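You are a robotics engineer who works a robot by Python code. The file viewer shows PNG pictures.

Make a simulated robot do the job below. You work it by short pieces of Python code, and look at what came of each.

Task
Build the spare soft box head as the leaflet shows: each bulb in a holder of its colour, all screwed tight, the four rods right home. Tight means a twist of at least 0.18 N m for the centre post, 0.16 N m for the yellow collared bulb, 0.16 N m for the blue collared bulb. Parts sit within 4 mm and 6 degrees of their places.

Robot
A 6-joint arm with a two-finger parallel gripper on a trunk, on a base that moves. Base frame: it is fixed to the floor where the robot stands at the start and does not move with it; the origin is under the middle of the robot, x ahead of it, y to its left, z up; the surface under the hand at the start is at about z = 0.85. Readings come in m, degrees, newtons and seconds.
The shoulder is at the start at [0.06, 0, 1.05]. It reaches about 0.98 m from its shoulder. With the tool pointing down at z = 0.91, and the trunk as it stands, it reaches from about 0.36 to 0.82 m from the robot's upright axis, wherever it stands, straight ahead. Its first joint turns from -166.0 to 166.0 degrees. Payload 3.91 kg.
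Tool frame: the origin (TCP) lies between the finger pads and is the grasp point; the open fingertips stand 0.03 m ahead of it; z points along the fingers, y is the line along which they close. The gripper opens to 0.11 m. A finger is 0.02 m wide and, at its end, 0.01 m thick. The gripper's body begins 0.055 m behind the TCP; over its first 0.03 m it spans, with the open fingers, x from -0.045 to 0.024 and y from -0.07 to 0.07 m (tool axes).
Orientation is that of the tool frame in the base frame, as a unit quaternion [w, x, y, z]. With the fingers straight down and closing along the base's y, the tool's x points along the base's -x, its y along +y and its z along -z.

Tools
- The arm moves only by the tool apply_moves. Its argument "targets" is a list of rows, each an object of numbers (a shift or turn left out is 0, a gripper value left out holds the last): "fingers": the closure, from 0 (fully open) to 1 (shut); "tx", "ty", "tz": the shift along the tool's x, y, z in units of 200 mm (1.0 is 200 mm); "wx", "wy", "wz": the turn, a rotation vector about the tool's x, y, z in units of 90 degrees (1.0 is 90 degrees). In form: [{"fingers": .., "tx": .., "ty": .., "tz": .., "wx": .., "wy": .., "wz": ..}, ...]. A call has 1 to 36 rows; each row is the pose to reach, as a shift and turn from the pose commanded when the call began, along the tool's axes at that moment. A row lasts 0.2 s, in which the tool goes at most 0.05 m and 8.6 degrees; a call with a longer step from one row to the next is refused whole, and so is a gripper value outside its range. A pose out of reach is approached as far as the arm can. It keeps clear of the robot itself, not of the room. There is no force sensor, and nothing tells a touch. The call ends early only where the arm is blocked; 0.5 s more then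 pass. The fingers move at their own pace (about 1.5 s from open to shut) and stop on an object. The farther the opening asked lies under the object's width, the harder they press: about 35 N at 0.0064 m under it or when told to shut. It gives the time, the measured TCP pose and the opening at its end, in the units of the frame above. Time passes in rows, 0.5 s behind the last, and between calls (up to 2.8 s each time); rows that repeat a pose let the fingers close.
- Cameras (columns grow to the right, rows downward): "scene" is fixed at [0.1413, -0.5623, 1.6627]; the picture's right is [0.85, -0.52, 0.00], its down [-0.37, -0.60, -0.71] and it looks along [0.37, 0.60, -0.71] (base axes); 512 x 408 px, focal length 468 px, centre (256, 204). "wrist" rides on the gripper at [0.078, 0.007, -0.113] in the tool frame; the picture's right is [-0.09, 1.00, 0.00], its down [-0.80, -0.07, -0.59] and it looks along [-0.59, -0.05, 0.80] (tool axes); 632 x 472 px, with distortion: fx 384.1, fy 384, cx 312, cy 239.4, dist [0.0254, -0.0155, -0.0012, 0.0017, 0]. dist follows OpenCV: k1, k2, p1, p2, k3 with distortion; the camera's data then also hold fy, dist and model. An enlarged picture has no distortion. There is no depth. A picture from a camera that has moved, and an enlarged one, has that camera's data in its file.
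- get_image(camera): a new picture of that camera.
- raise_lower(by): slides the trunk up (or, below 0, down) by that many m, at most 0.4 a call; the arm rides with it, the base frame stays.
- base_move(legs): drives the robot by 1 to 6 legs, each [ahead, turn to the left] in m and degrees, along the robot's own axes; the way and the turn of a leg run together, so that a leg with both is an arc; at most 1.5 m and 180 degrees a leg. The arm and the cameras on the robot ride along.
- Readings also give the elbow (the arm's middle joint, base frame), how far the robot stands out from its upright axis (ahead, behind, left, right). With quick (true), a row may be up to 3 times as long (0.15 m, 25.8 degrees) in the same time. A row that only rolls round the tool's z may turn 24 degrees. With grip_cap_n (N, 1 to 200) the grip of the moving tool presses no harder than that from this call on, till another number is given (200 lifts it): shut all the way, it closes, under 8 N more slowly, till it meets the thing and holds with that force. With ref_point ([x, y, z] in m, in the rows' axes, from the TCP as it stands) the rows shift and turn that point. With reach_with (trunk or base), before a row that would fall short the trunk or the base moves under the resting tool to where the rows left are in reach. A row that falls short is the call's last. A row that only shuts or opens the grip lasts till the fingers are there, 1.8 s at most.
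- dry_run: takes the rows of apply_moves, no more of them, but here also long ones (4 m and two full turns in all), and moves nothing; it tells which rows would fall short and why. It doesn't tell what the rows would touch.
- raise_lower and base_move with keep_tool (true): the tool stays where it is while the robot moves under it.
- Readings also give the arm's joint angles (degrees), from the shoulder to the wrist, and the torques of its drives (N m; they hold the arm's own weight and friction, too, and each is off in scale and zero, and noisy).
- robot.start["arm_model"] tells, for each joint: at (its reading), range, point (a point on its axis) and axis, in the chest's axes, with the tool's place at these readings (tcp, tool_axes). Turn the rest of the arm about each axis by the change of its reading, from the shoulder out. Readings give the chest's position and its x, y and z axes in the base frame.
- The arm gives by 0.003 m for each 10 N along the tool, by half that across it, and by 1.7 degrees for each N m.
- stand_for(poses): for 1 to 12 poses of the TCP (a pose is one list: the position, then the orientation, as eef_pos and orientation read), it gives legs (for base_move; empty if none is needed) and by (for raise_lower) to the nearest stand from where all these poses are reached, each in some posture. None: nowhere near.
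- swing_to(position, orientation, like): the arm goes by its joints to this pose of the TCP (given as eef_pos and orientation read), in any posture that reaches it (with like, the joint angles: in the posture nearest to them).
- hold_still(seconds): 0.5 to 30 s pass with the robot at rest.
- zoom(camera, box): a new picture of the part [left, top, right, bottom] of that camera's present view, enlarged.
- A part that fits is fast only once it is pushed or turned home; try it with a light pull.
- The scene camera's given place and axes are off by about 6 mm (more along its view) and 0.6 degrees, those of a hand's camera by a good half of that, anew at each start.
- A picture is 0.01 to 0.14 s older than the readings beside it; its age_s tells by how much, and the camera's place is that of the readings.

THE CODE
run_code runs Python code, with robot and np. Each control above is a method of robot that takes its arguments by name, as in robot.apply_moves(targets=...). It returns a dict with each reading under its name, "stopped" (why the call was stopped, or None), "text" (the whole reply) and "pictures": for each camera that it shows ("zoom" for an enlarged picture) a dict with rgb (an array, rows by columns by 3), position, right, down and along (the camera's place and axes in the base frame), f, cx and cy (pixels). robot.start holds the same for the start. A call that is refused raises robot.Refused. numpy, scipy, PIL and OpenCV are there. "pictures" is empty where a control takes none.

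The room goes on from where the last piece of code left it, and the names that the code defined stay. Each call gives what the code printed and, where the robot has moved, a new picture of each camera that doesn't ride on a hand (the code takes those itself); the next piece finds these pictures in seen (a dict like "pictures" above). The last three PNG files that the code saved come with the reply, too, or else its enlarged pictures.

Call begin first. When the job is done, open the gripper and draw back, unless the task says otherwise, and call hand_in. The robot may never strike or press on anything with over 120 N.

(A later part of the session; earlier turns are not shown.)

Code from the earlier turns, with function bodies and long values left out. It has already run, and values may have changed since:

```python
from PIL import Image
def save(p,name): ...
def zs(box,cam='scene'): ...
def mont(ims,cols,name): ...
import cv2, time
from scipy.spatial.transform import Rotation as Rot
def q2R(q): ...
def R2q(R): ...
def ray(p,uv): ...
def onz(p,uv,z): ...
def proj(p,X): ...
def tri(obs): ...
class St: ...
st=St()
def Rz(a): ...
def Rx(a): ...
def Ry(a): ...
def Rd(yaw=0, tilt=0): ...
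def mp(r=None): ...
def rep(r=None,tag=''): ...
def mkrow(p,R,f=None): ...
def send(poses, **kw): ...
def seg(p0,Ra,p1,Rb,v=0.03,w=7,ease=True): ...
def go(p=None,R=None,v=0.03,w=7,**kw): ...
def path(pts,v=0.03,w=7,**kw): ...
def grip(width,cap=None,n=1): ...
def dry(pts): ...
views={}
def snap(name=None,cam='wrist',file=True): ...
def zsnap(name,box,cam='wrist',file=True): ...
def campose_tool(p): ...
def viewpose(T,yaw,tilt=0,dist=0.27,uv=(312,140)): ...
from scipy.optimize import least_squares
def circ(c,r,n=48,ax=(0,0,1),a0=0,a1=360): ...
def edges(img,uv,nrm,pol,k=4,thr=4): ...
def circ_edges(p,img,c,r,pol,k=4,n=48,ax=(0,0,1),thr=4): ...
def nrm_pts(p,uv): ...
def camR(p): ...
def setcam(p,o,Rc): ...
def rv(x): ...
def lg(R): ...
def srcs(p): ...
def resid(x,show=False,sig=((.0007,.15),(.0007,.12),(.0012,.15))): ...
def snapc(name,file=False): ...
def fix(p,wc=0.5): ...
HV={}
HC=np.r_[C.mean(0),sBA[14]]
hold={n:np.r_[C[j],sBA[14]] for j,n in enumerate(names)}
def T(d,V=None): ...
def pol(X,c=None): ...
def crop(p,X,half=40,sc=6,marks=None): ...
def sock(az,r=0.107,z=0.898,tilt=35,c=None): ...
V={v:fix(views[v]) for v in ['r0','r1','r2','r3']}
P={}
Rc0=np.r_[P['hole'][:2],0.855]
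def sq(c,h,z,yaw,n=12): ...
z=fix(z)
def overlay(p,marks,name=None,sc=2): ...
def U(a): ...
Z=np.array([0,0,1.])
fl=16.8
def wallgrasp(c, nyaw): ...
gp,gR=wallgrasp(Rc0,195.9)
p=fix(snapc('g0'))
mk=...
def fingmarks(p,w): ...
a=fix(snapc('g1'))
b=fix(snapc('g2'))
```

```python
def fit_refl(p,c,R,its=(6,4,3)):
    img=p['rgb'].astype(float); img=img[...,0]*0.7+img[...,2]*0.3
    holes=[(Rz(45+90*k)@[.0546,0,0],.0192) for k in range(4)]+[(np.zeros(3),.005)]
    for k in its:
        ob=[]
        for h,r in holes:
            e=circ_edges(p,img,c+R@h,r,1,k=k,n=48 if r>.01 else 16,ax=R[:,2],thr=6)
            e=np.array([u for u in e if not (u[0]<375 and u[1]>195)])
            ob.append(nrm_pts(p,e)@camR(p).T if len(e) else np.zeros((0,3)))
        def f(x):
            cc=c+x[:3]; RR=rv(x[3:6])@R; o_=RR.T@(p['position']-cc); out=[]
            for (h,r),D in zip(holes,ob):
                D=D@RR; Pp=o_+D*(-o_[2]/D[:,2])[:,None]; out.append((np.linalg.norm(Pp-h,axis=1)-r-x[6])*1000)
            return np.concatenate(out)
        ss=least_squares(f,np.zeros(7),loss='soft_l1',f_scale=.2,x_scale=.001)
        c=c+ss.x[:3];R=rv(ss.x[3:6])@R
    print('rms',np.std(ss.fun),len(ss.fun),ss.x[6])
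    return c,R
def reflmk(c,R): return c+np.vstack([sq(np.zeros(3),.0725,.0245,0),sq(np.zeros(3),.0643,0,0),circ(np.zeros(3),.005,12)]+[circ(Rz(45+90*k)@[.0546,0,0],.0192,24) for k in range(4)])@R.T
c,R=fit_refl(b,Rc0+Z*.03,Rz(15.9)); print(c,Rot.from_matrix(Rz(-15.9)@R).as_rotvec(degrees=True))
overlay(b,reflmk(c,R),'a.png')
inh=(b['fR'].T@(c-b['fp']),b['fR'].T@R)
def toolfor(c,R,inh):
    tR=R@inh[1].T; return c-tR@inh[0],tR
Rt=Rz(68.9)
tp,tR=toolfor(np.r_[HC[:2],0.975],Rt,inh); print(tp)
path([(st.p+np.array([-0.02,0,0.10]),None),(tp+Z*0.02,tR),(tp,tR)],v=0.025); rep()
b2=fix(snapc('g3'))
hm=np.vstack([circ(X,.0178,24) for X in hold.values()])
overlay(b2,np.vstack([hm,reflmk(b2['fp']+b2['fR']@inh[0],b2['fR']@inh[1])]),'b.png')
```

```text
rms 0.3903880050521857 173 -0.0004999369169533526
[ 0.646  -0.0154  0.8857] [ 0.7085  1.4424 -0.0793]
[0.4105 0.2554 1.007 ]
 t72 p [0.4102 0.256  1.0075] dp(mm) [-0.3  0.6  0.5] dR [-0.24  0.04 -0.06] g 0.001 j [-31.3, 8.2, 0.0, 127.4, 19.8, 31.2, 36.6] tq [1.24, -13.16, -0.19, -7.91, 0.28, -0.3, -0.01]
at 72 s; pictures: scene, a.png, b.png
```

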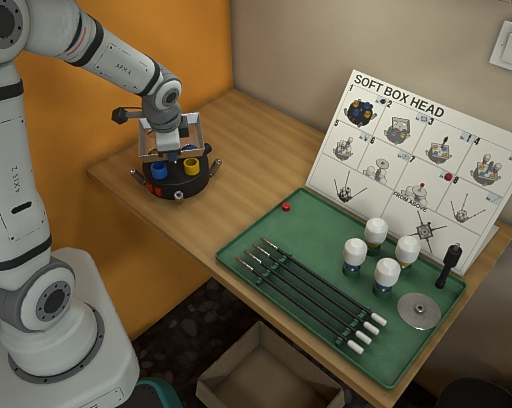

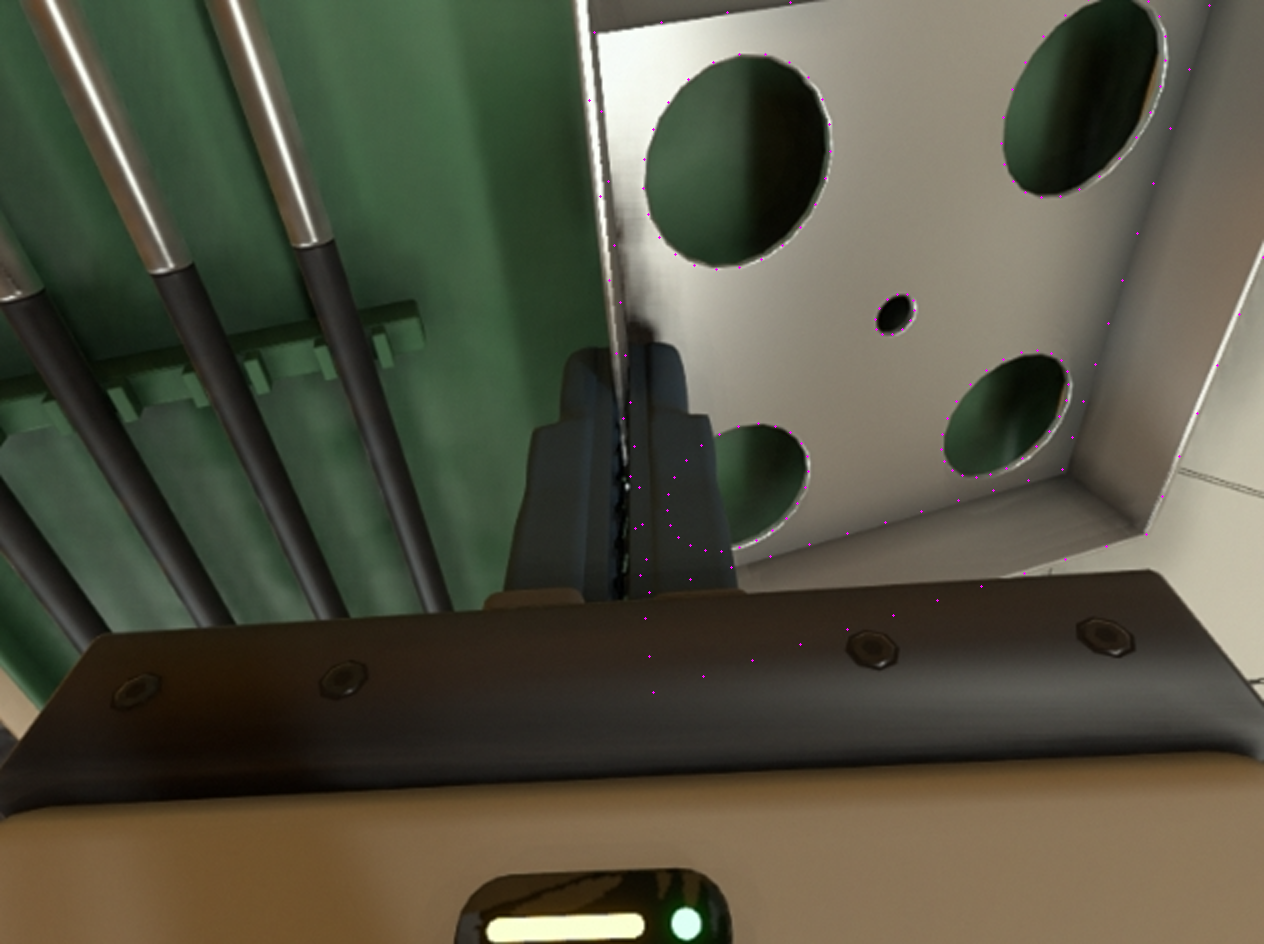

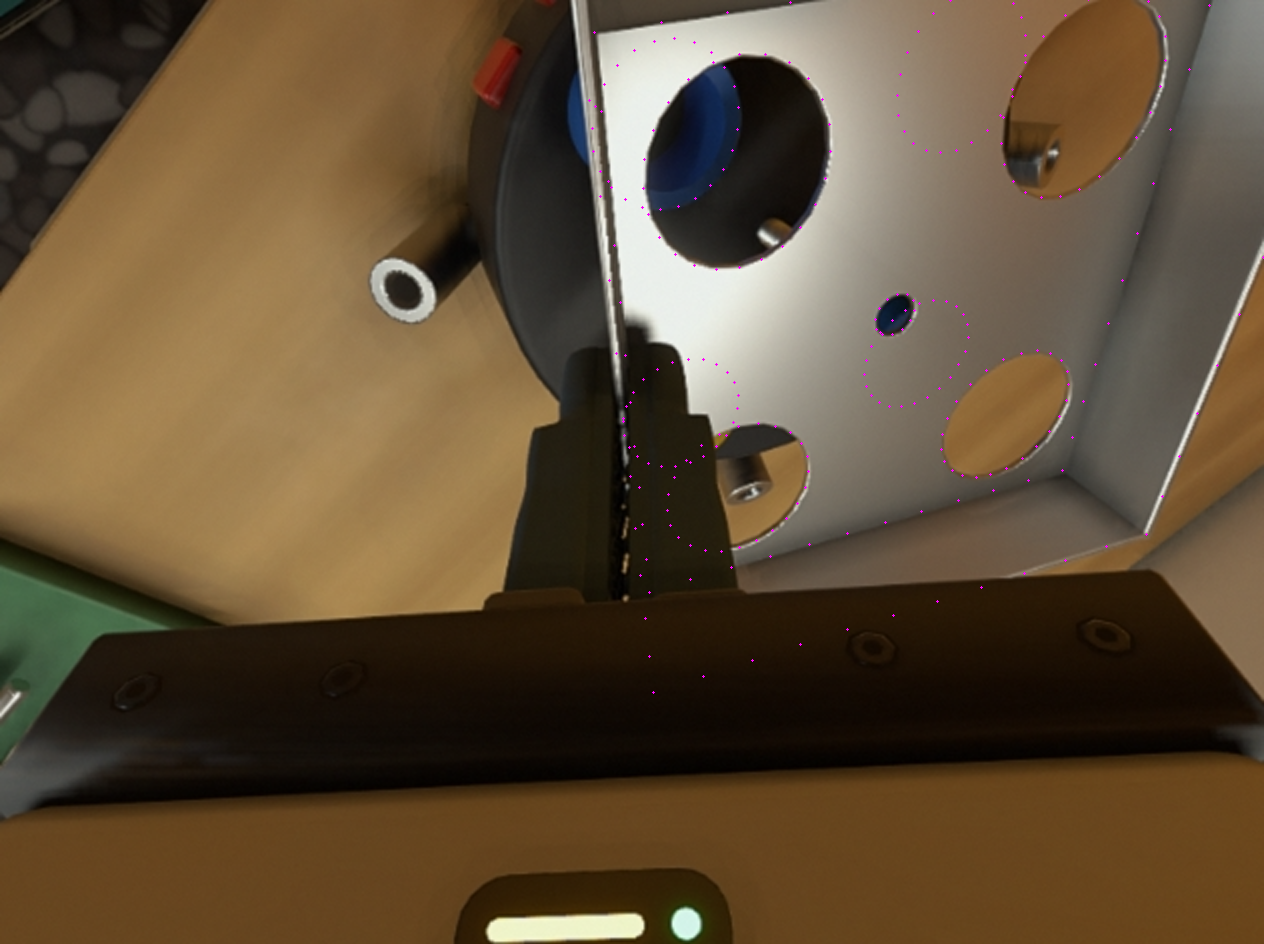

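```python
tp,tR=toolfor(np.r_[HC[:2],0.9395],Rt,inh); go(tp,tR,v=0.012); rep()
b2=fix(snapc('g4'))
overlay(b2,hm,'b.png')
```

```text
t74 p [0.4111 0.2559 0.9711] dp(mm) [ 0.6  0.5 -0.4] dR [-0.24  0.04 -0.06] g 0.001 j [-31.3, 12.2, 0.0, 129.4, 24.0, 25.7, 31.8] tq [0.78, -13.73, 0.05, -7.04, 0.23, -0.4, 0.01]
at 73 s; pictures: scene, b.png
```

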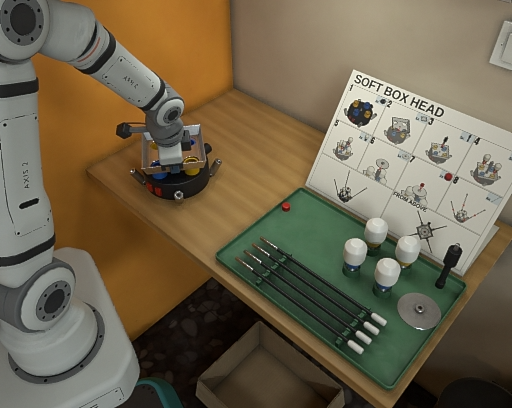

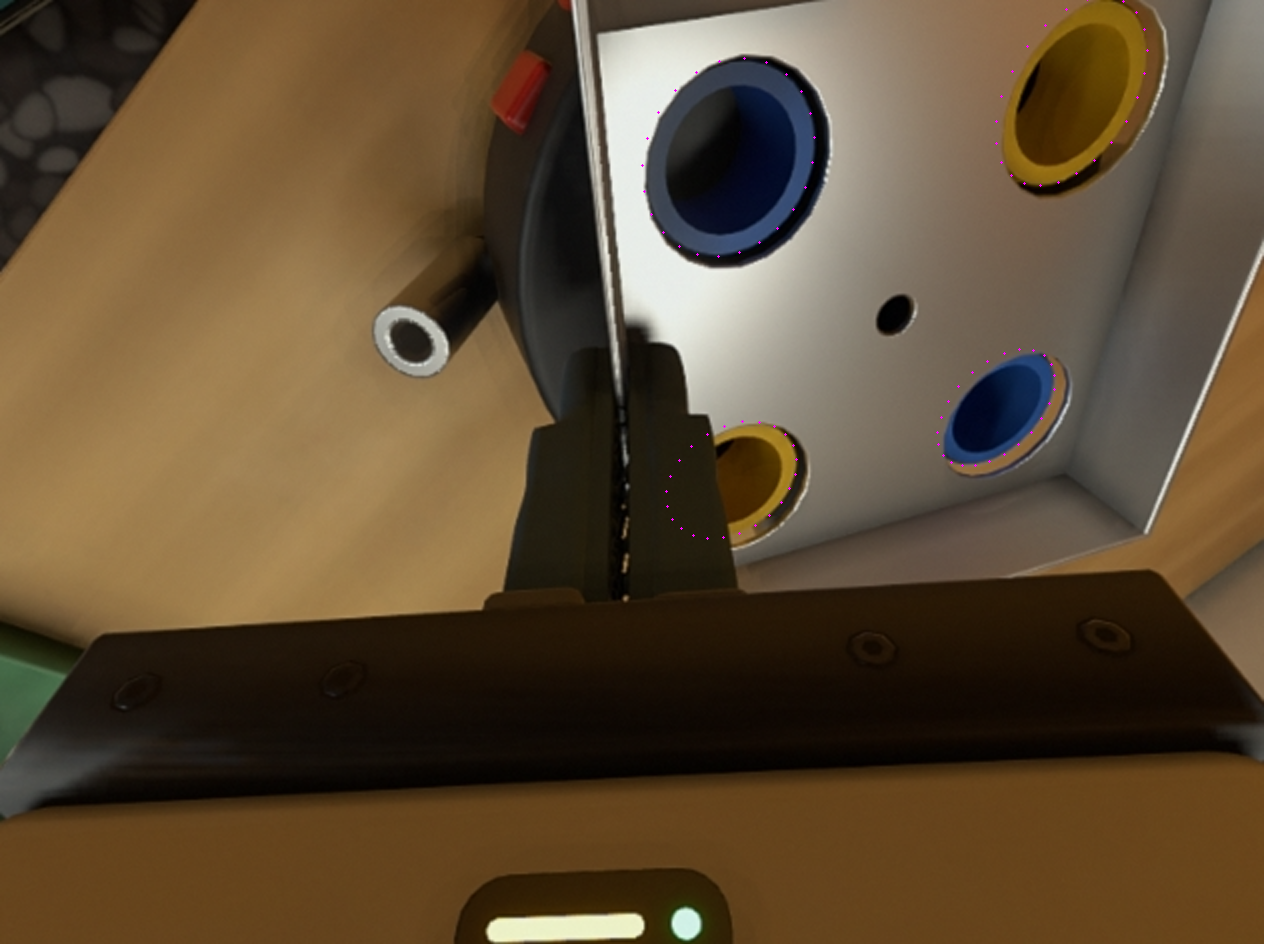

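```python
ims=[]
for z_ in (0.928,0.914):
    tp,tR=toolfor(np.r_[HC[:2],z_],Rt,inh); go(tp,tR,v=0.004); rep()
    b2=fix(snapc('g5')); ims.append(overlay(b2,hm,sc=1))
mont(ims,2,'a.png')
# head top height from the holder feet
ims=[crop(HV[v],hold[n]-Z*.015,45,5,np.vstack([circ(hold[n]-Z*d,.0178,24) for d in (0,.025,.030)])) for v,n in (('h11','yA'),('h12','bD'),('h11','bD'))]
mont(ims,3,'b.png')
```

```text
t75 p [0.4105 0.256  0.9596] dp(mm) [-0.   0.6 -0.4] dR [-0.24  0.04 -0.06] g 0.001 j [-31.3, 13.4, 0.0, 130.0, 25.7, 24.0, 29.9] tq [1.09, -14.0, -0.04, -7.34, 0.09, -0.22, 0.09] 
 t76 p [0.412  0.2564 0.9459] dp(mm) [ 1.5  1.  -0.1] dR [-0.14  0.    0.05] g 0.001 j [-31.3, 15.2, 0.0, 130.6, 28.2, 21.8, 27.2] tq [0.55, -14.66, 0.03, -6.74, 0.2, -0.39, -0.03]
at 76 s; pictures: scene, a.png, b.png
```

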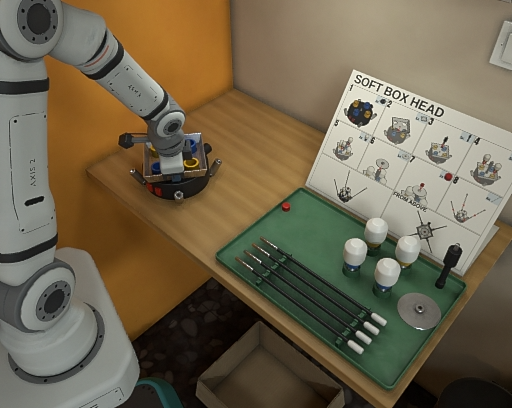

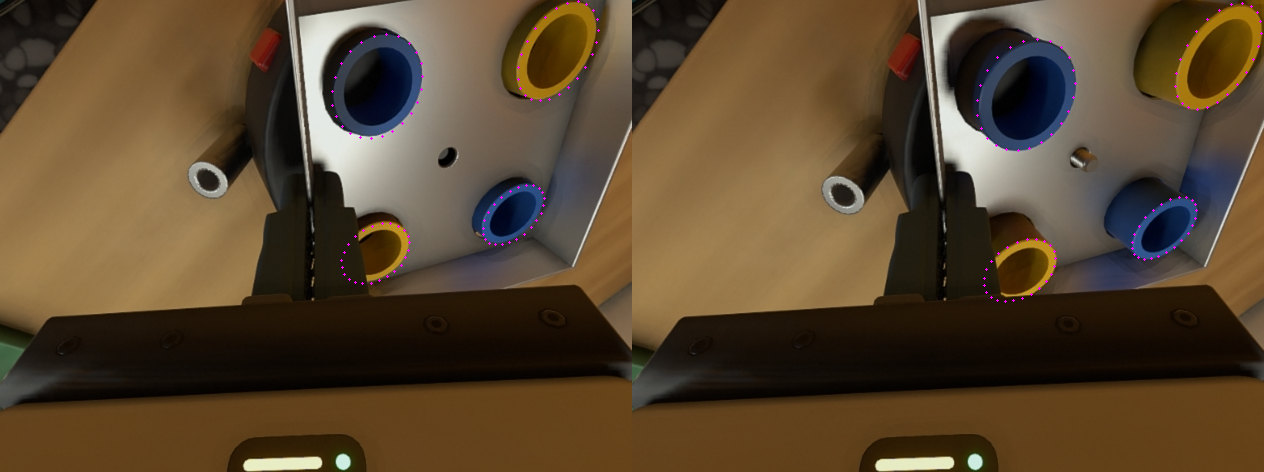

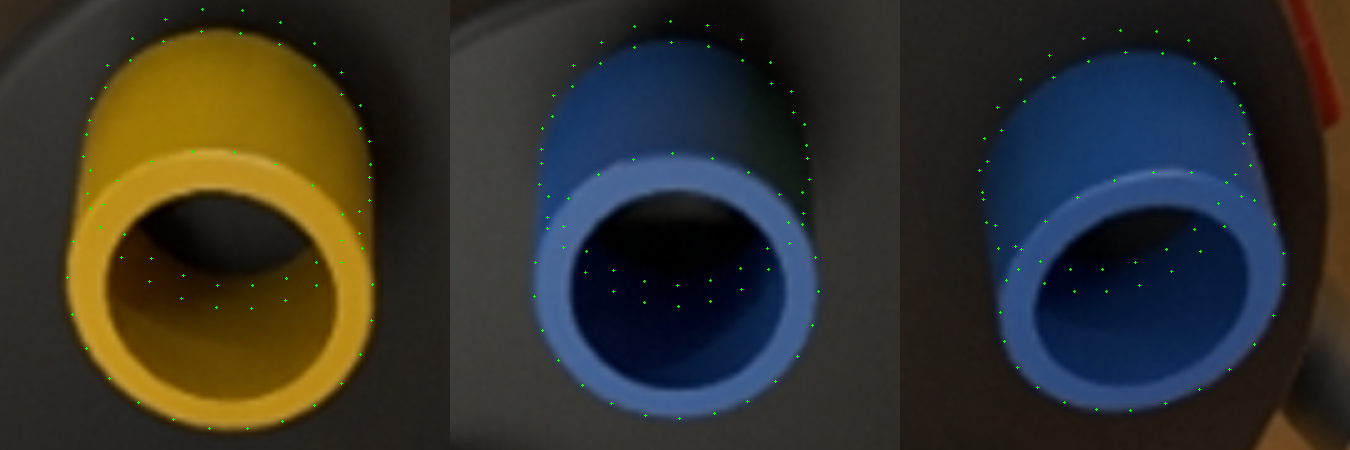

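```python
tp,tR=toolfor(np.r_[HC[:2],0.9115],Rt,inh); go(tp,tR,v=0.002); rep()
grip(0.014); rep()
go(st.p-st.R[:,2]*0.04,v=0.012); go(st.p+Z*0.08,Rd(-20)); grip(0.11); 
p,R=viewpose(HC,-20,0,0.28); go(p,R); rep()
b2=fix(snapc('g6')); overlay(b2,np.vstack([hm,reflmk(np.r_[HC[:2],.9115],Rt)]),'a.png')
```

```text
t77 p [0.41   0.2551 0.9457] dp(mm) [-0.5 -0.3  2.2] dR [-0.24  0.14  0.09] g 0.001 j [-31.2, 15.4, 0.0, 130.6, 28.7, 21.8, 26.7] tq [1.03, -12.2, 0.02, -5.92, -0.12, -0.31, 0.02] 
 t78 p [0.4107 0.2552 0.9439] dp(mm) [ 0.2 -0.2  0.4] dR [0.13 0.18 0.1 ] g 0.014 j [-31.2, 15.6, 0.0, 130.6, 29.2, 21.8, 26.1] tq [0.57, -14.51, -0.16, -6.08, 0.06, -0.25, 0.05] 
 t84 p [0.4128 0.3369 1.0834] dp(mm) [-1.3  0.4 -0.5] dR [-0.19  0.27 -0.28] g 0.1097 j [-43.6, 15.4, 0.0, 102.1, 0.0, 62.8, 63.8] tq [1.0, -16.43, 0.02, -8.15, 0.07, -0.12, 0.0]
at 84 s; pictures: scene, a.png
```

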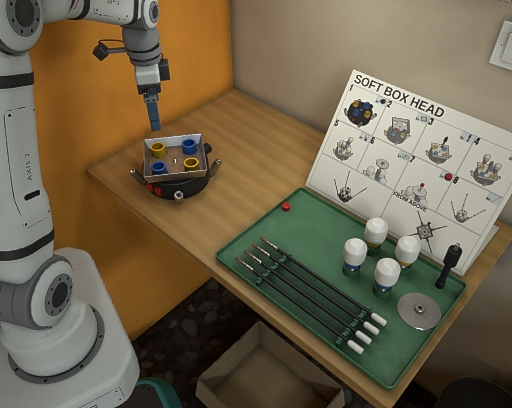

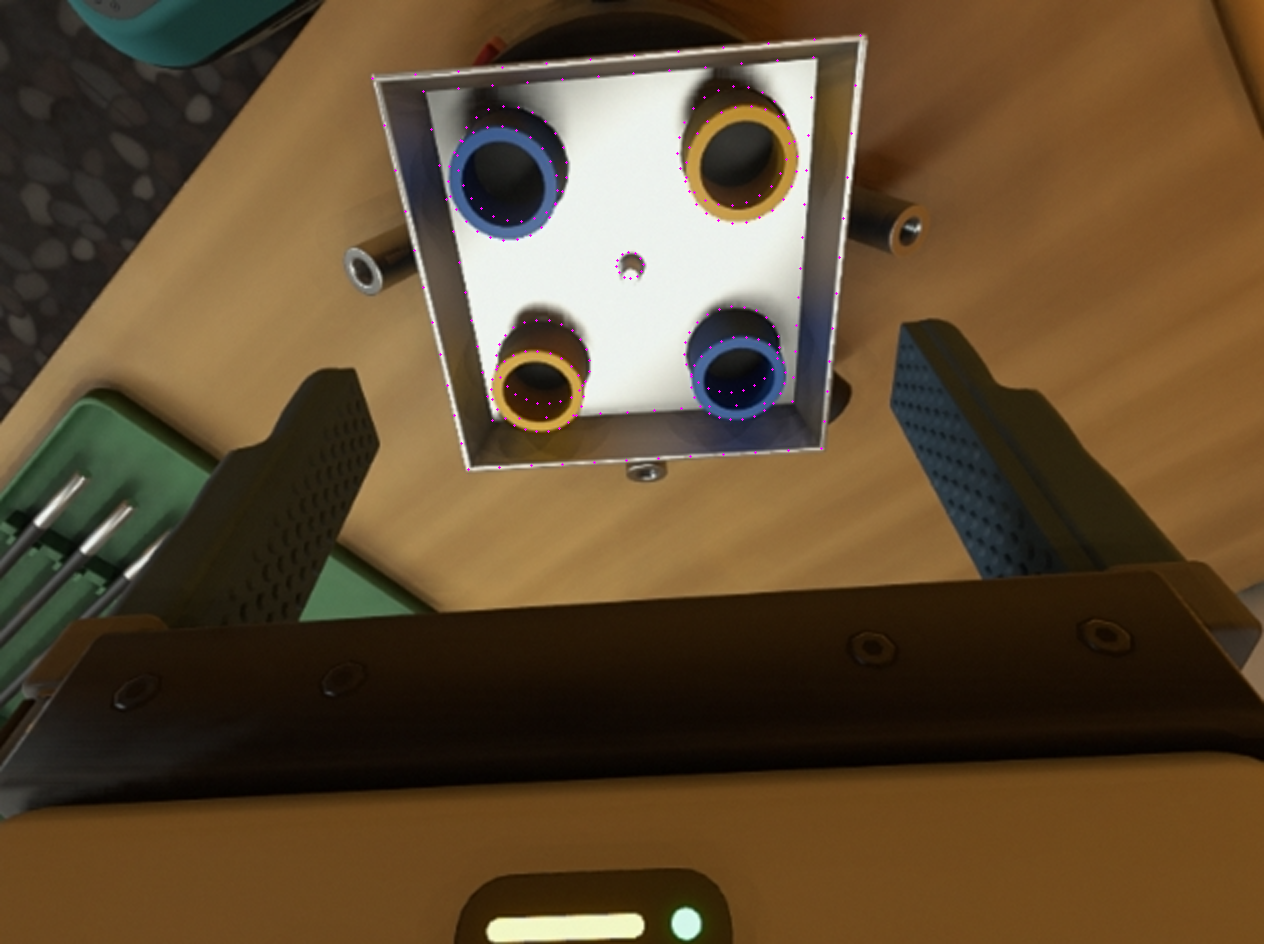

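```python
PT=np.array([0.71,-0.235,0.92])
go([0.55,0.0,1.15],Rd(0))
L=[]
for k,(yaw,tilt,dist,uv) in enumerate([(16,-10,0.32,(312,120)),(16,15,0.30,(312,120)),(-50,-5,0.32,(312,120)),(-90,5,0.32,(312,120)),(70,-5,0.32,(312,120))]):
    p,R=viewpose(PT,yaw,tilt,dist,uv); print(p); go(p,R); rep(); L.append(snapc('p%d'%k)['rgb'])
mont(L[:4],2,'a.png'); mont(L[4:],1,'b.png')
```

```text
[ 0.652  -0.2492  1.1032]
 t90 p [ 0.6524 -0.2495  1.1045] dp(mm) [ 0.4 -0.3  1.3] dR [-0.    0.04 -0.19] g 0.1097 j [25.0, 32.7, 0.0, 72.5, 7.0, 67.4, -43.1] tq [0.67, -23.58, 0.0, -8.62, 0.0, -0.27, 0.05] 
[ 0.7334 -0.2264  1.0913]
 t91 p [ 0.7217 -0.2297  1.0924] dp(mm) [-11.7  -3.3   1.1] dR [ 0.97 -3.27  0.18] g 0.1097 j [17.2, 66.1, 0.0, 11.3, -6.9, 112.2, -35.4] tq [0.47, -30.43, 0.0, -7.98, -0.23, 0.14, 0.01] 
[ 0.6839 -0.2002  1.1077]
 t94 p [ 0.6722 -0.2025  1.1065] dp(mm) [-11.7  -2.3  -1.2] dR [ 0.98 -3.18 -0.02] g 0.1097 j [18.2, 33.4, 0.0, 70.7, -0.7, 69.0, 32.2] tq [1.11, -22.97, -0.07, -9.16, -0.01, -0.08, -0.02] 
[ 0.7123 -0.2248  1.1124]
 t96 p [ 0.6983 -0.2287  1.1119] dp(mm) [-14.   -3.9  -0.5] dR [ 0.92 -3.16  0.02] g 0.1097 j [21.7, 43.5, 0.0, 52.1, 6.8, 83.6, 67.4] tq [1.05, -25.81, -0.15, -8.96, 0.21, -0.06, 0.01] 
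[ 0.693  -0.275   1.1077]
 t101 p [ 0.6805 -0.2784  1.1054] dp(mm) [-12.5  -3.4  -2.3] dR [ 0.79 -3.12 -0.19] g 0.1097 j [26.3, 43.0, 0.0, 54.2, 7.3, 80.9, -97.4] tq [0.85, -25.98, 0.07, -9.35, 0.07, -0.03, -0.03]
at 101 s; pictures: scene, a.png, b.png
```

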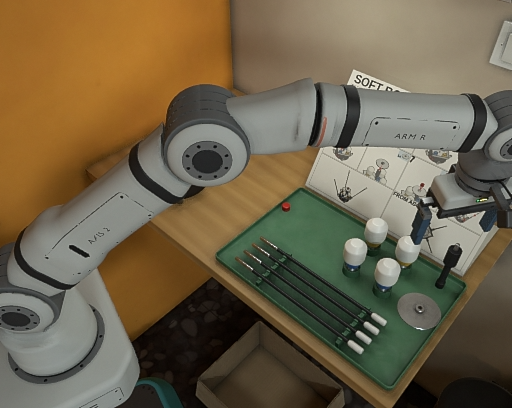

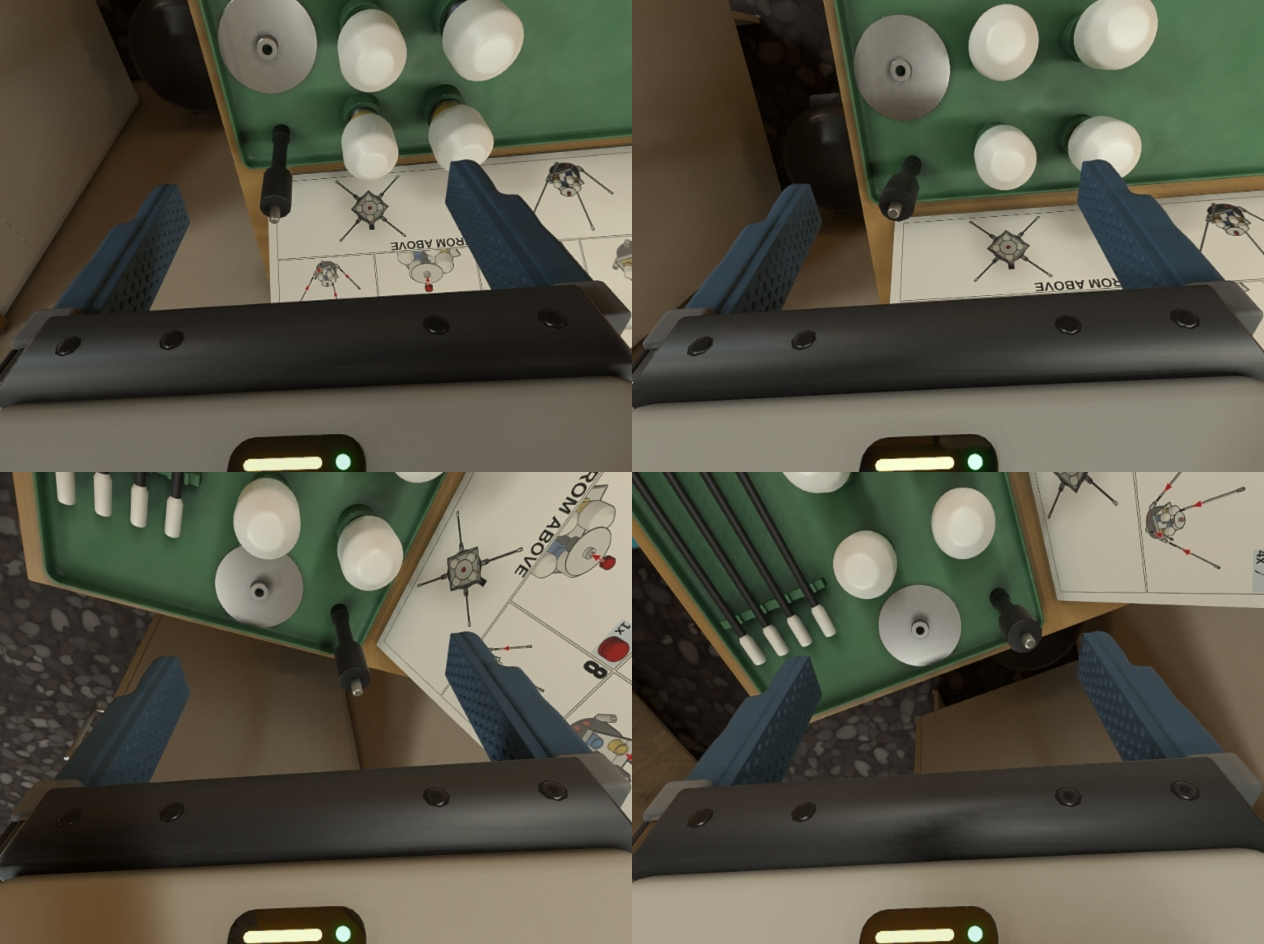

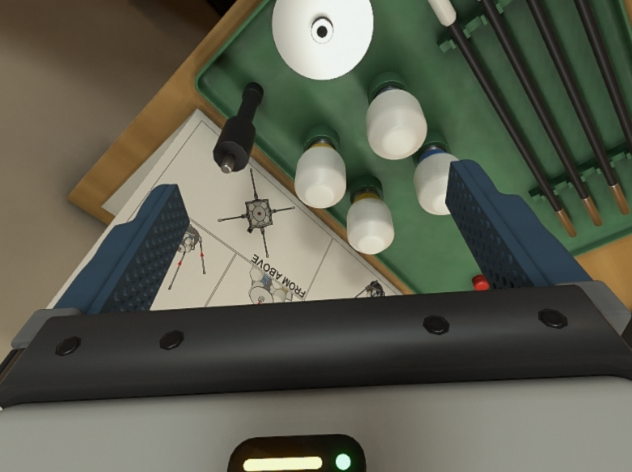

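```python
LOG=[]
def send(poses,tol=0.008,**kw):
    for i in range(0,len(poses),36):
        ch=poses[i:i+36]
        r=robot.apply_moves(targets=[mkrow(*c) for c in ch],**kw)
        st.last=r
        extra=[l for l in r['text'].split('\n') if l.split(':')[0] not in ('clock','eef_pos','orientation','grip_width','joint angles','joint torques','elbow','trunk travel left (down, up)','robot x, y, heading','stands out','chest position','chest axes')]
        if extra: print('NOTE',extra)
        if r['stopped'] or any('short' in l for l in extra):
            print('STOPPED',r['text'])
            st.p,st.R=mp(r); LOG.clear()
            raise RuntimeError('stopped')
        st.p,st.R=np.array(ch[-1][0],float),np.array(ch[-1][1])
        LOG.append((st.p.copy(),st.R.copy(),*mp(r)))
        if np.linalg.norm(mp(r)[0]-st.p)>tol:
            rep(); raise RuntimeError('off track')
    return r
def resync(L):
    w=np.mean([lg(mR@cR.T) for cp,cR,m,mR in L],0); G=rv(w)
    t=np.mean([m-G@cp for cp,cR,m,mR in L],0)
    print('resync',np.degrees(w),(G@st.p+t-st.p)*1000)
    st.p,st.R=G@st.p+t,G@st.R; LOG.clear()
resync([(views[v]['cp'],views[v]['cR'],views[v]['tp'],views[v]['tR']) for v in ('p1','p2','p3','p4')])
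V={v:fix(views[v],wc=0) for v in ['p0','p1','p2','p3','p4']}
D={'posttop':{'p0':(274,219),'p1':(261,214),'p2':(357,219.5),'p3':(398.5,171),'p4':(227,167.5)},
'dischub':{'p0':(267,49),'p1':(268.5,70.5),'p2':(259.5,120.5),'p3':(288,158.5),'p4':(322,31)},
'bl_r':{'p0':(374,65),'p1':(372,42),'p2':(267,59),'p3':(232,100),'p4':(398,137)},
'ye_r':{'p0':(373,161),'p1':(375,162),'p2':(376,98),'p3':(335,58),'p4':(320,194)},
'leafcorner':{'p1':(262,219),'p2':(378,168),'p3':(425,128),'p4':(198,109)},
}
for n,d in D.items():
    P[n],e=T(d,V); print(n,P[n],e)
print(dry([(np.r_[P['posttop'][:2],1.06],Rd(16)),(np.r_[P['posttop'][:2],0.97],Rd(16))])['text'][:0])
```

```text
resync [ 0.914  -3.1824 -0.0017] [-12.589  -3.23   -2.121]
posttop [ 0.7609 -0.258   0.983 ] [0.4 1.  0.8 0.8 0.8]
dischub [ 0.6816 -0.2795  0.8656] [0.6 0.4 1.3 1.  0.6]
bl_r [ 0.6502 -0.2077  0.9414] [1.5 1.1 1.4 0.9 1.1]
ye_r [ 0.7239 -0.1867  0.9446] [2.4 1.7 3.  2.  0.2]
leafcorner [ 0.8195 -0.266   0.852 ] [2.5 3.9 2.9 1.2]
would fall short: row 1 (row 1: the arm is stretched; short by 0.004 m and 2.0 degrees; another posture of the arm reaches the last pose; with reach_with the robot looks for a place from which the rows are in reach)
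at 101 s; pictures: scene
```

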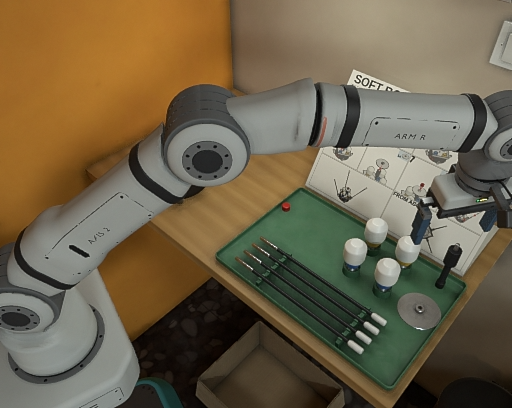

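```python
go([0.66,-0.24,1.08],Rd(16)); rep()
r=robot.raise_lower(by=0.11); st.last=r; st.p=st.p+Z*0.11; rep(); print(r['chest position'],r['trunk travel left (down, up)'])
dry([(np.r_[P['posttop'][:2],1.08],Rd(16)),(np.r_[P['posttop'][:2],0.95],Rd(16))])
L=[]
for k,(pp,R) in enumerate([([0.70,-0.275,1.05],Rd(16)),([0.725,-0.22,1.05],Rd(-35))]):
    go(pp,R); rep(); p=fix(snapc('q%d'%k)); u,v=proj(p,P['posttop']-Z*0.05)[0]
    z=zsnap('qz%d'%k,[u-120,v-90,u+120,v+90],file=False); z['cp'],z['cR']=st.p,st.R
    L+=[p['rgb'],z['rgb']]
mont(L,2,'a.png')
```

```text
NOTE ["joints allow a turn about the tool's z of: [210.0, -130.0]"]
 t104 p [ 0.6613 -0.2401  1.0796] dp(mm) [ 1.3 -0.1 -0.4] dR [-0.   -0.   -0.13] g 0.1097 j [21.8, 38.5, 0.0, 65.9, -0.1, 75.7, -37.7] tq [0.75, -24.33, -0.06, -8.98, -0.1, 0.04, 0.01] 
 t106 p [ 0.6604 -0.2396  1.1893] dp(mm) [ 0.4  0.4 -0.7] dR [0.08 0.24 0.1 ] g 0.1097 j [21.8, 38.5, 0.0, 65.8, 0.0, 75.8, -37.8] tq [0.69, -25.07, 0.05, -8.95, -0.07, 0.02, 0.01] 
[0.0003, 0.0001, 1.1594] [-0.585, 0.025]
every row is in reach
NOTE ["joints allow a turn about the tool's z of: [210.0, -130.0]"]
 t107 p [ 0.7004 -0.2756  1.0502] dp(mm) [ 0.4 -0.6  0.2] dR [0.1  0.13 0.1 ] g 0.1097 j [23.3, 53.1, 0.0, 60.6, 0.0, 66.3, -39.3] tq [0.21, -27.95, -0.04, -8.22, -0.09, -0.11, 0.05] 
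NOTE ["joints allow a turn about the tool's z of: [150.0, -190.0]"]
 t110 p [ 0.7248 -0.2189  1.0498] dp(mm) [-0.2  1.1 -0.2] dR [ 0.14  0.07 -0.02] g 0.1097 j [18.3, 53.9, 0.0, 59.0, 0.1, 67.2, 16.6] tq [0.83, -28.49, -0.07, -8.47, 0.04, -0.09, 0.0]
at 110 s; pictures: scene, a.png
```

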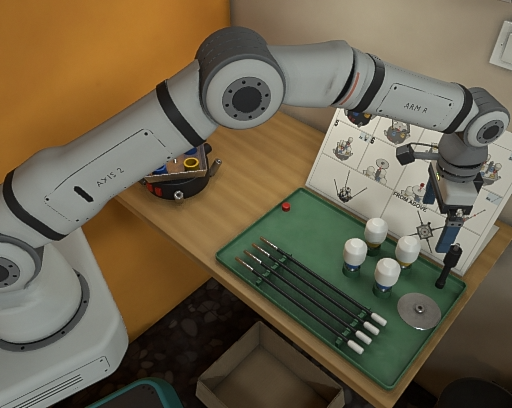

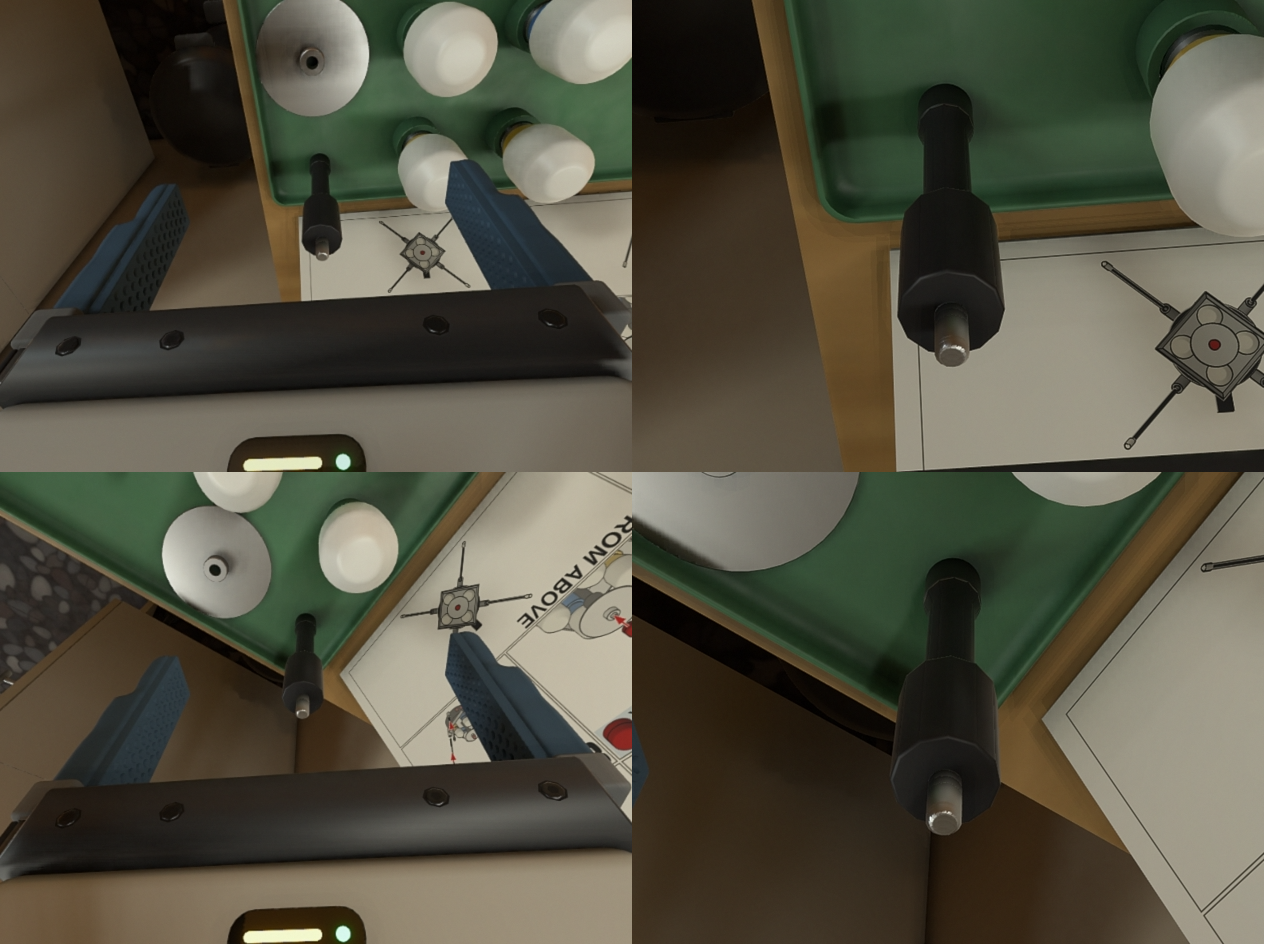

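```python
_IGN=('clock','eef_pos','orientation','grip_width','joint angles','joint torques','elbow','trunk travel left (down, up)','robot x, y, heading','stands out','chest position','chest axes',"joints allow a turn about the tool's z of")
def send(poses,tol=0.008,**kw):
    for i in range(0,len(poses),36):
        ch=poses[i:i+36]
        r=robot.apply_moves(targets=[mkrow(*c) for c in ch],**kw)
        st.last=r
        extra=[l for l in r['text'].split('\n') if l.split(':')[0] not in _IGN]
        if extra: print('NOTE',extra)
        if r['stopped'] or any('short' in l for l in extra):
            print('STOPPED',r['text'])
            st.p,st.R=mp(r); LOG.clear()
            raise RuntimeError('stopped')
        st.p,st.R=np.array(ch[-1][0],float),np.array(ch[-1][1])
        LOG.append((st.p.copy(),st.R.copy(),*mp(r)))
        if np.linalg.norm(mp(r)[0]-st.p)>tol:
            rep(); raise RuntimeError('off track')
    return r
V.update({v:fix(views[v]) for v in ('q0','q1','qz0','qz1')})
X,e=T({'qz0':(320.5,355),'qz1':(312.5,352),'p0':(274,219),'p1':(261,214),'p2':(357,219.5),'p3':(398.5,171),'p4':(227,167.5)},V); print(X,e)
post=X
def postmk(t,ax=Z):
    return np.vstack([circ(t-ax*d,r,24,ax) for d,r in [(0,.0038),(.016,.0038),(.016,.0125),(.052,.0125),(.117,.0095),(.130,.0095)]])
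mont([overlay(V[v],postmk(post))[100:800,400:900] for v in ('qz0','qz1')],2,'a.png')
```

```text
[ 0.761  -0.2579  0.9831] [0.5 0.3 0.2 0.9 0.8 0.9 1. ]
at 110 s; pictures: a.png
```

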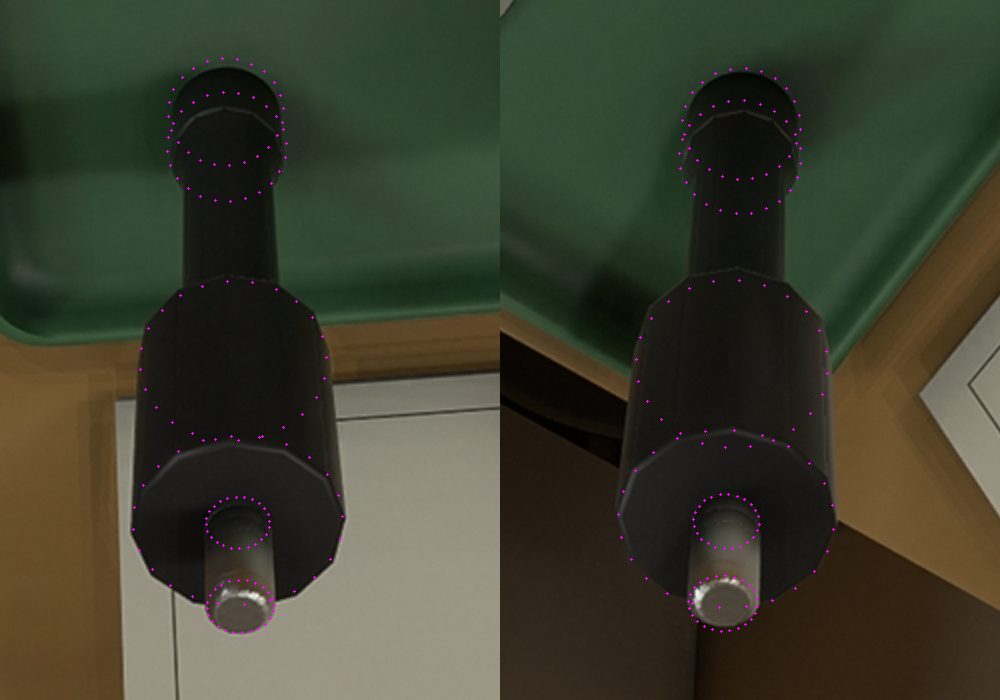

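```python
def postmk(t,ax=Z):
    return np.vstack([circ(t-ax*d,r,24,ax) for d,r in [(0,.004),(.016,.013),(.052,.013),(.112,.009),(.129,.009)]])
grip(0.05)
go(np.r_[post[:2],1.04],Rd(1)); rep()
go(np.r_[post[:2],0.964],v=0.015); rep()
a=fix(snapc('pg0'))
overlay(a,postmk(post),'a.png')
```

```text
t114 p [ 0.7608 -0.2583  1.0394] dp(mm) [-0.2 -0.4 -0.6] dR [0.11 0.   0.03] g 0.0495 j [20.2, 65.0, 0.0, 38.5, 0.1, 76.5, -21.3] tq [0.46, -31.07, 0.02, -8.76, -0.07, -0.08, 0.06] 
 t116 p [ 0.762  -0.2579  0.9629] dp(mm) [ 1.   0.  -1.1] dR [-0.   -0.   -0.08] g 0.0495 j [20.2, 69.4, 0.0, 41.4, 0.1, 69.2, -21.3] tq [0.94, -31.37, -0.03, -8.46, -0.07, -0.14, -0.01]
at 116 s; pictures: scene, a.png
```

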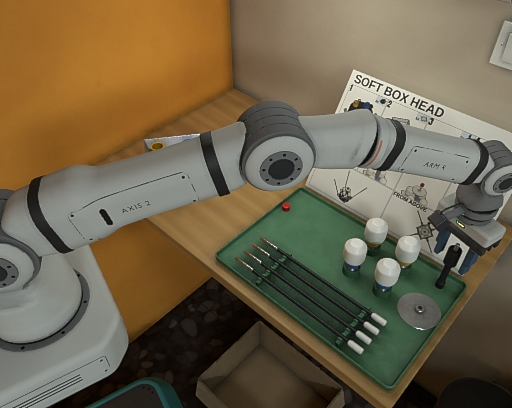

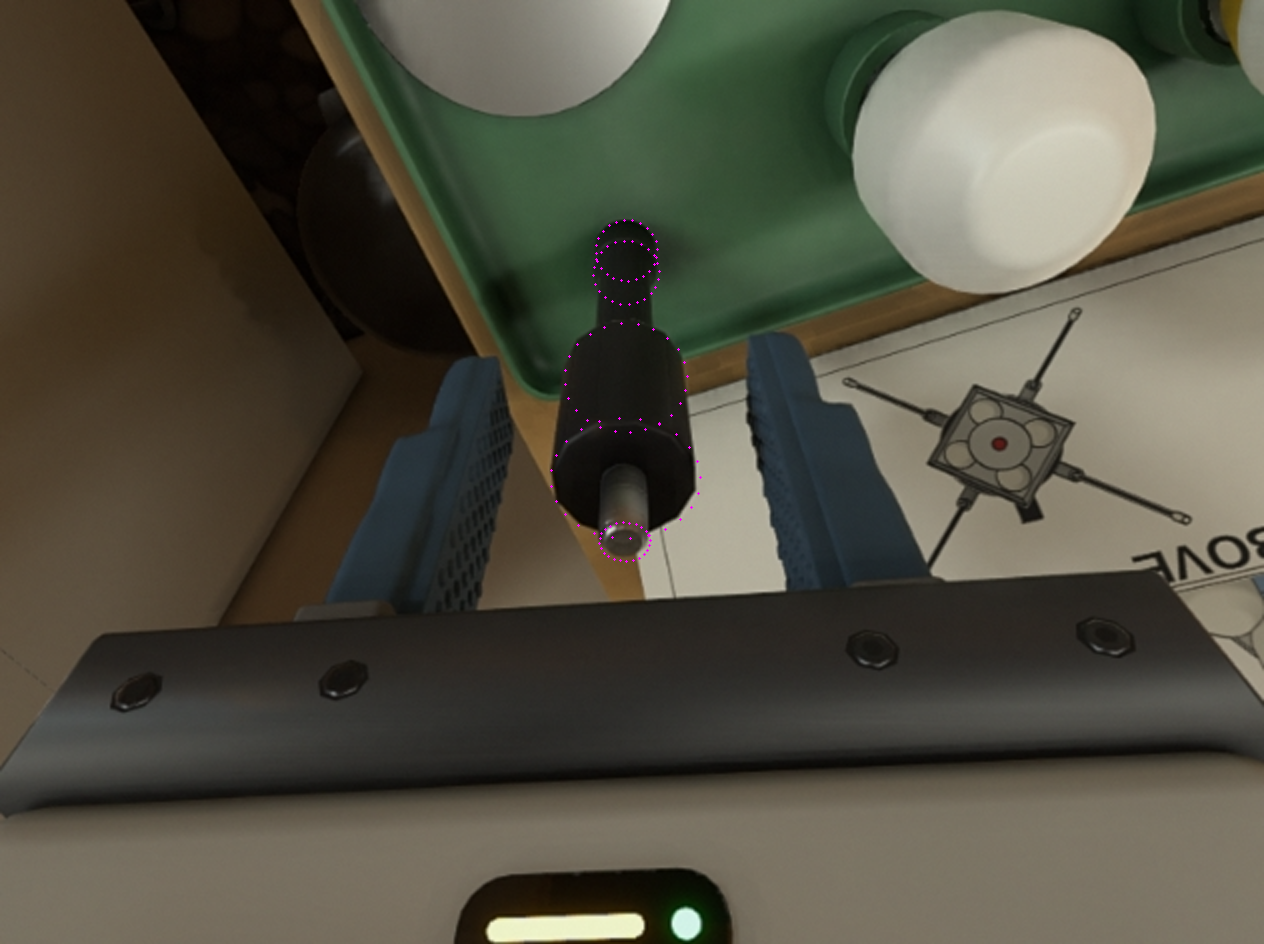

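```python
grip(0.032); grip(0.0,cap=20,n=2); rep()
go(st.p+Z*0.02,v=0.008); rep()
path([(st.p+np.array([-0.01,0,0.11]),None),([0.60,0.0,1.14],Rd(20)),(np.r_[HC[:2],1.10],Rd(60))]); rep()
a=fix(snapc('pg1'))
tpin=a['fp']+a['fR']@[0,0,-0.0191]
z=zsnap('pg1z',[232,80,392,290],file=False); z['cp'],z['cR']=st.p,st.R; z=fix(z)
overlay(z,np.vstack([postmk(tpin,-a['fR'][:,2]),hm]),'a.png')
```

```text
t118 p [ 0.7618 -0.258   0.963 ] dp(mm) [ 0.8 -0.1 -1. ] dR [-0.    0.11 -0.08] g 0.025 j [20.2, 69.5, 0.0, 41.2, 0.0, 69.4, -21.2] tq [0.77, -30.34, 0.06, -8.29, 0.0, -0.12, 0.0] 
 t120 p [ 0.761  -0.2593  0.9844] dp(mm) [-0.  -1.4  0.4] dR [-0.    0.   -0.08] g 0.025 j [20.2, 68.0, 0.0, 41.0, 0.0, 71.0, -21.2] tq [0.67, -31.21, -0.07, -9.31, -0.06, 0.03, 0.02] 
 t127 p [0.4393 0.3252 1.0994] dp(mm) [ 1.3 -0.1 -0.6] dR [ 0.27 -0.24  0.1 ] g 0.025 j [-40.7, 22.8, 0.0, 107.2, 0.2, 49.8, -19.6] tq [0.61, -18.74, -0.07, -7.68, -0.09, -0.08, 0.0]
at 127 s; pictures: scene, a.png
```

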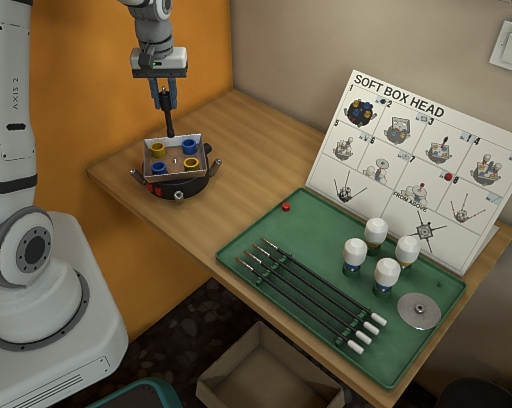

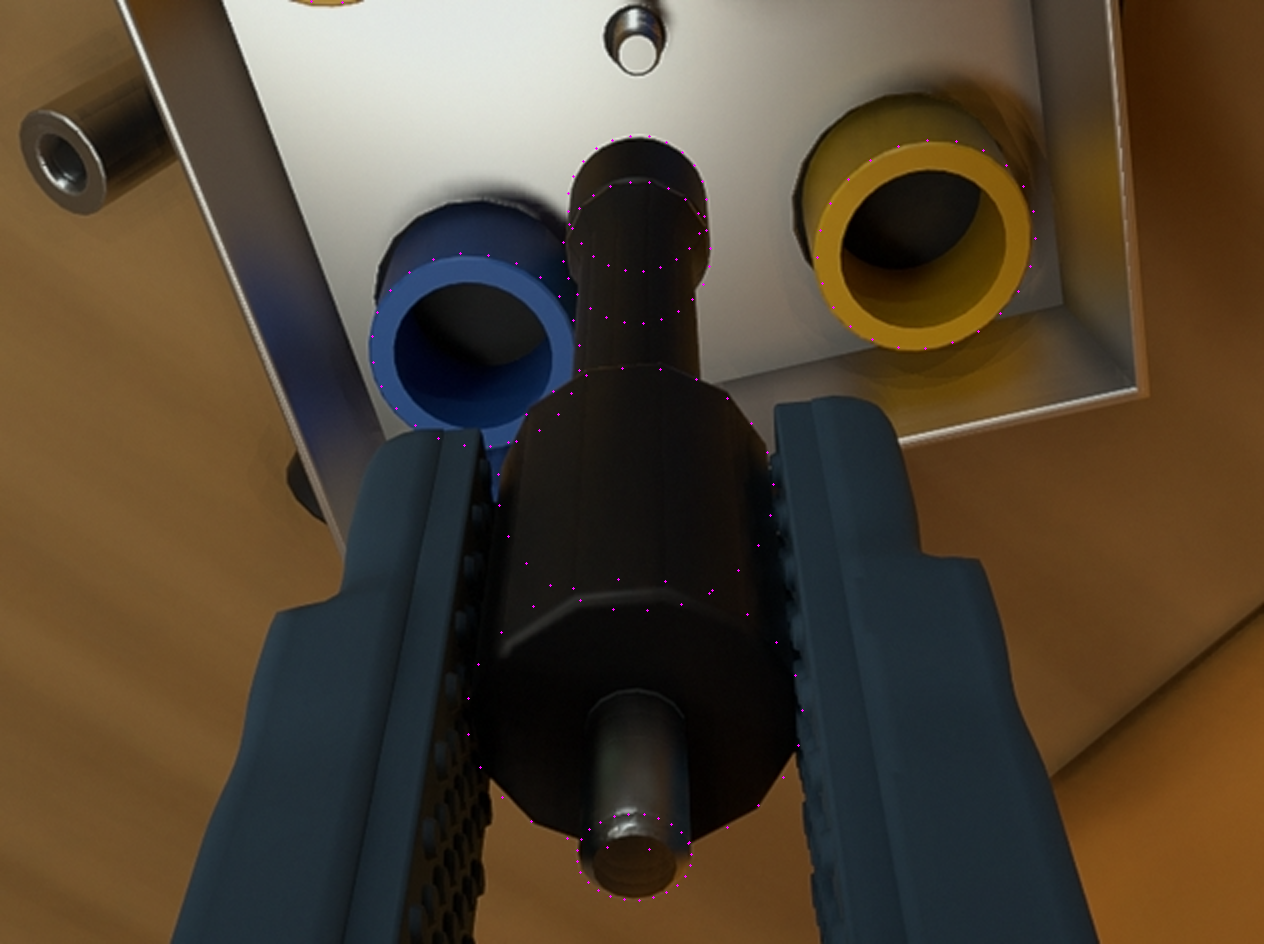

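```python
st.yaw=60
def turn(c,yaw1,dz=0,w=15,hold=0):
    # turn tool about the vertical through c from st.yaw to yaw1, sinking by dz
    N=max(1,int(np.ceil(abs(yaw1-st.yaw)/w))); P_=[]; c=np.r_[c[:2],0]
    for k in range(1,N+1):
        G=Rz((yaw1-st.yaw)*k/N); P_.append((c+G@(st.p-c)-Z*dz*k/N,G@st.R))
    r=send(P_+[P_[-1]]*hold); st.yaw=yaw1; return r
turn(st.p,205,w=20); rep()
go(np.r_[HC[:2],1.037],v=0.015); rep()
print(np.round(np.mean([m-cp for cp,cR,m,mR in LOG],0)*1000,2),np.degrees(np.mean([lg(mR@cR.T) for cp,cR,m,mR in LOG],0)),len(LOG))
z=zsnap('pg2z',[252,50,372,160],file=False); z['cp'],z['cR']=st.p,st.R; z=fix(z)
stud=np.r_[HC[:2],.9229]
a=overlay(z,np.vstack([circ(stud,.004,16),circ(stud-Z*.0104,.005,16),circ(z['fp']+z['fR'][:,2]*.11,.009,24)]),sc=1)
b=zsnap('s',[150,135,200,175],'scene',file=False)
mont([a,b['rgb']],2,'a.png')
```

```text
t129 p [0.4397 0.325  1.0995] dp(mm) [ 1.7 -0.3 -0.5] dR [-0.14  0.09  0.07] g 0.025 j [-40.7, 23.0, 0.0, 106.8, 0.0, 50.3, -164.4] tq [0.88, -19.01, 0.12, -7.49, -0.04, -0.01, 0.06] 
 t131 p [0.4388 0.3253 1.0368] dp(mm) [ 0.8 -0.  -0.2] dR [-0.02  0.11 -0.18] g 0.025 j [-40.7, 28.5, 0.0, 109.7, 0.0, 41.9, -164.3] tq [1.01, -20.09, -0.09, -7.06, -0.04, -0.06, 0.0] 
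[ 0.56 -0.03 -0.36] [ 0.0358  0.0141 -0.023 ] 12
at 131 s; pictures: scene, a.png
```

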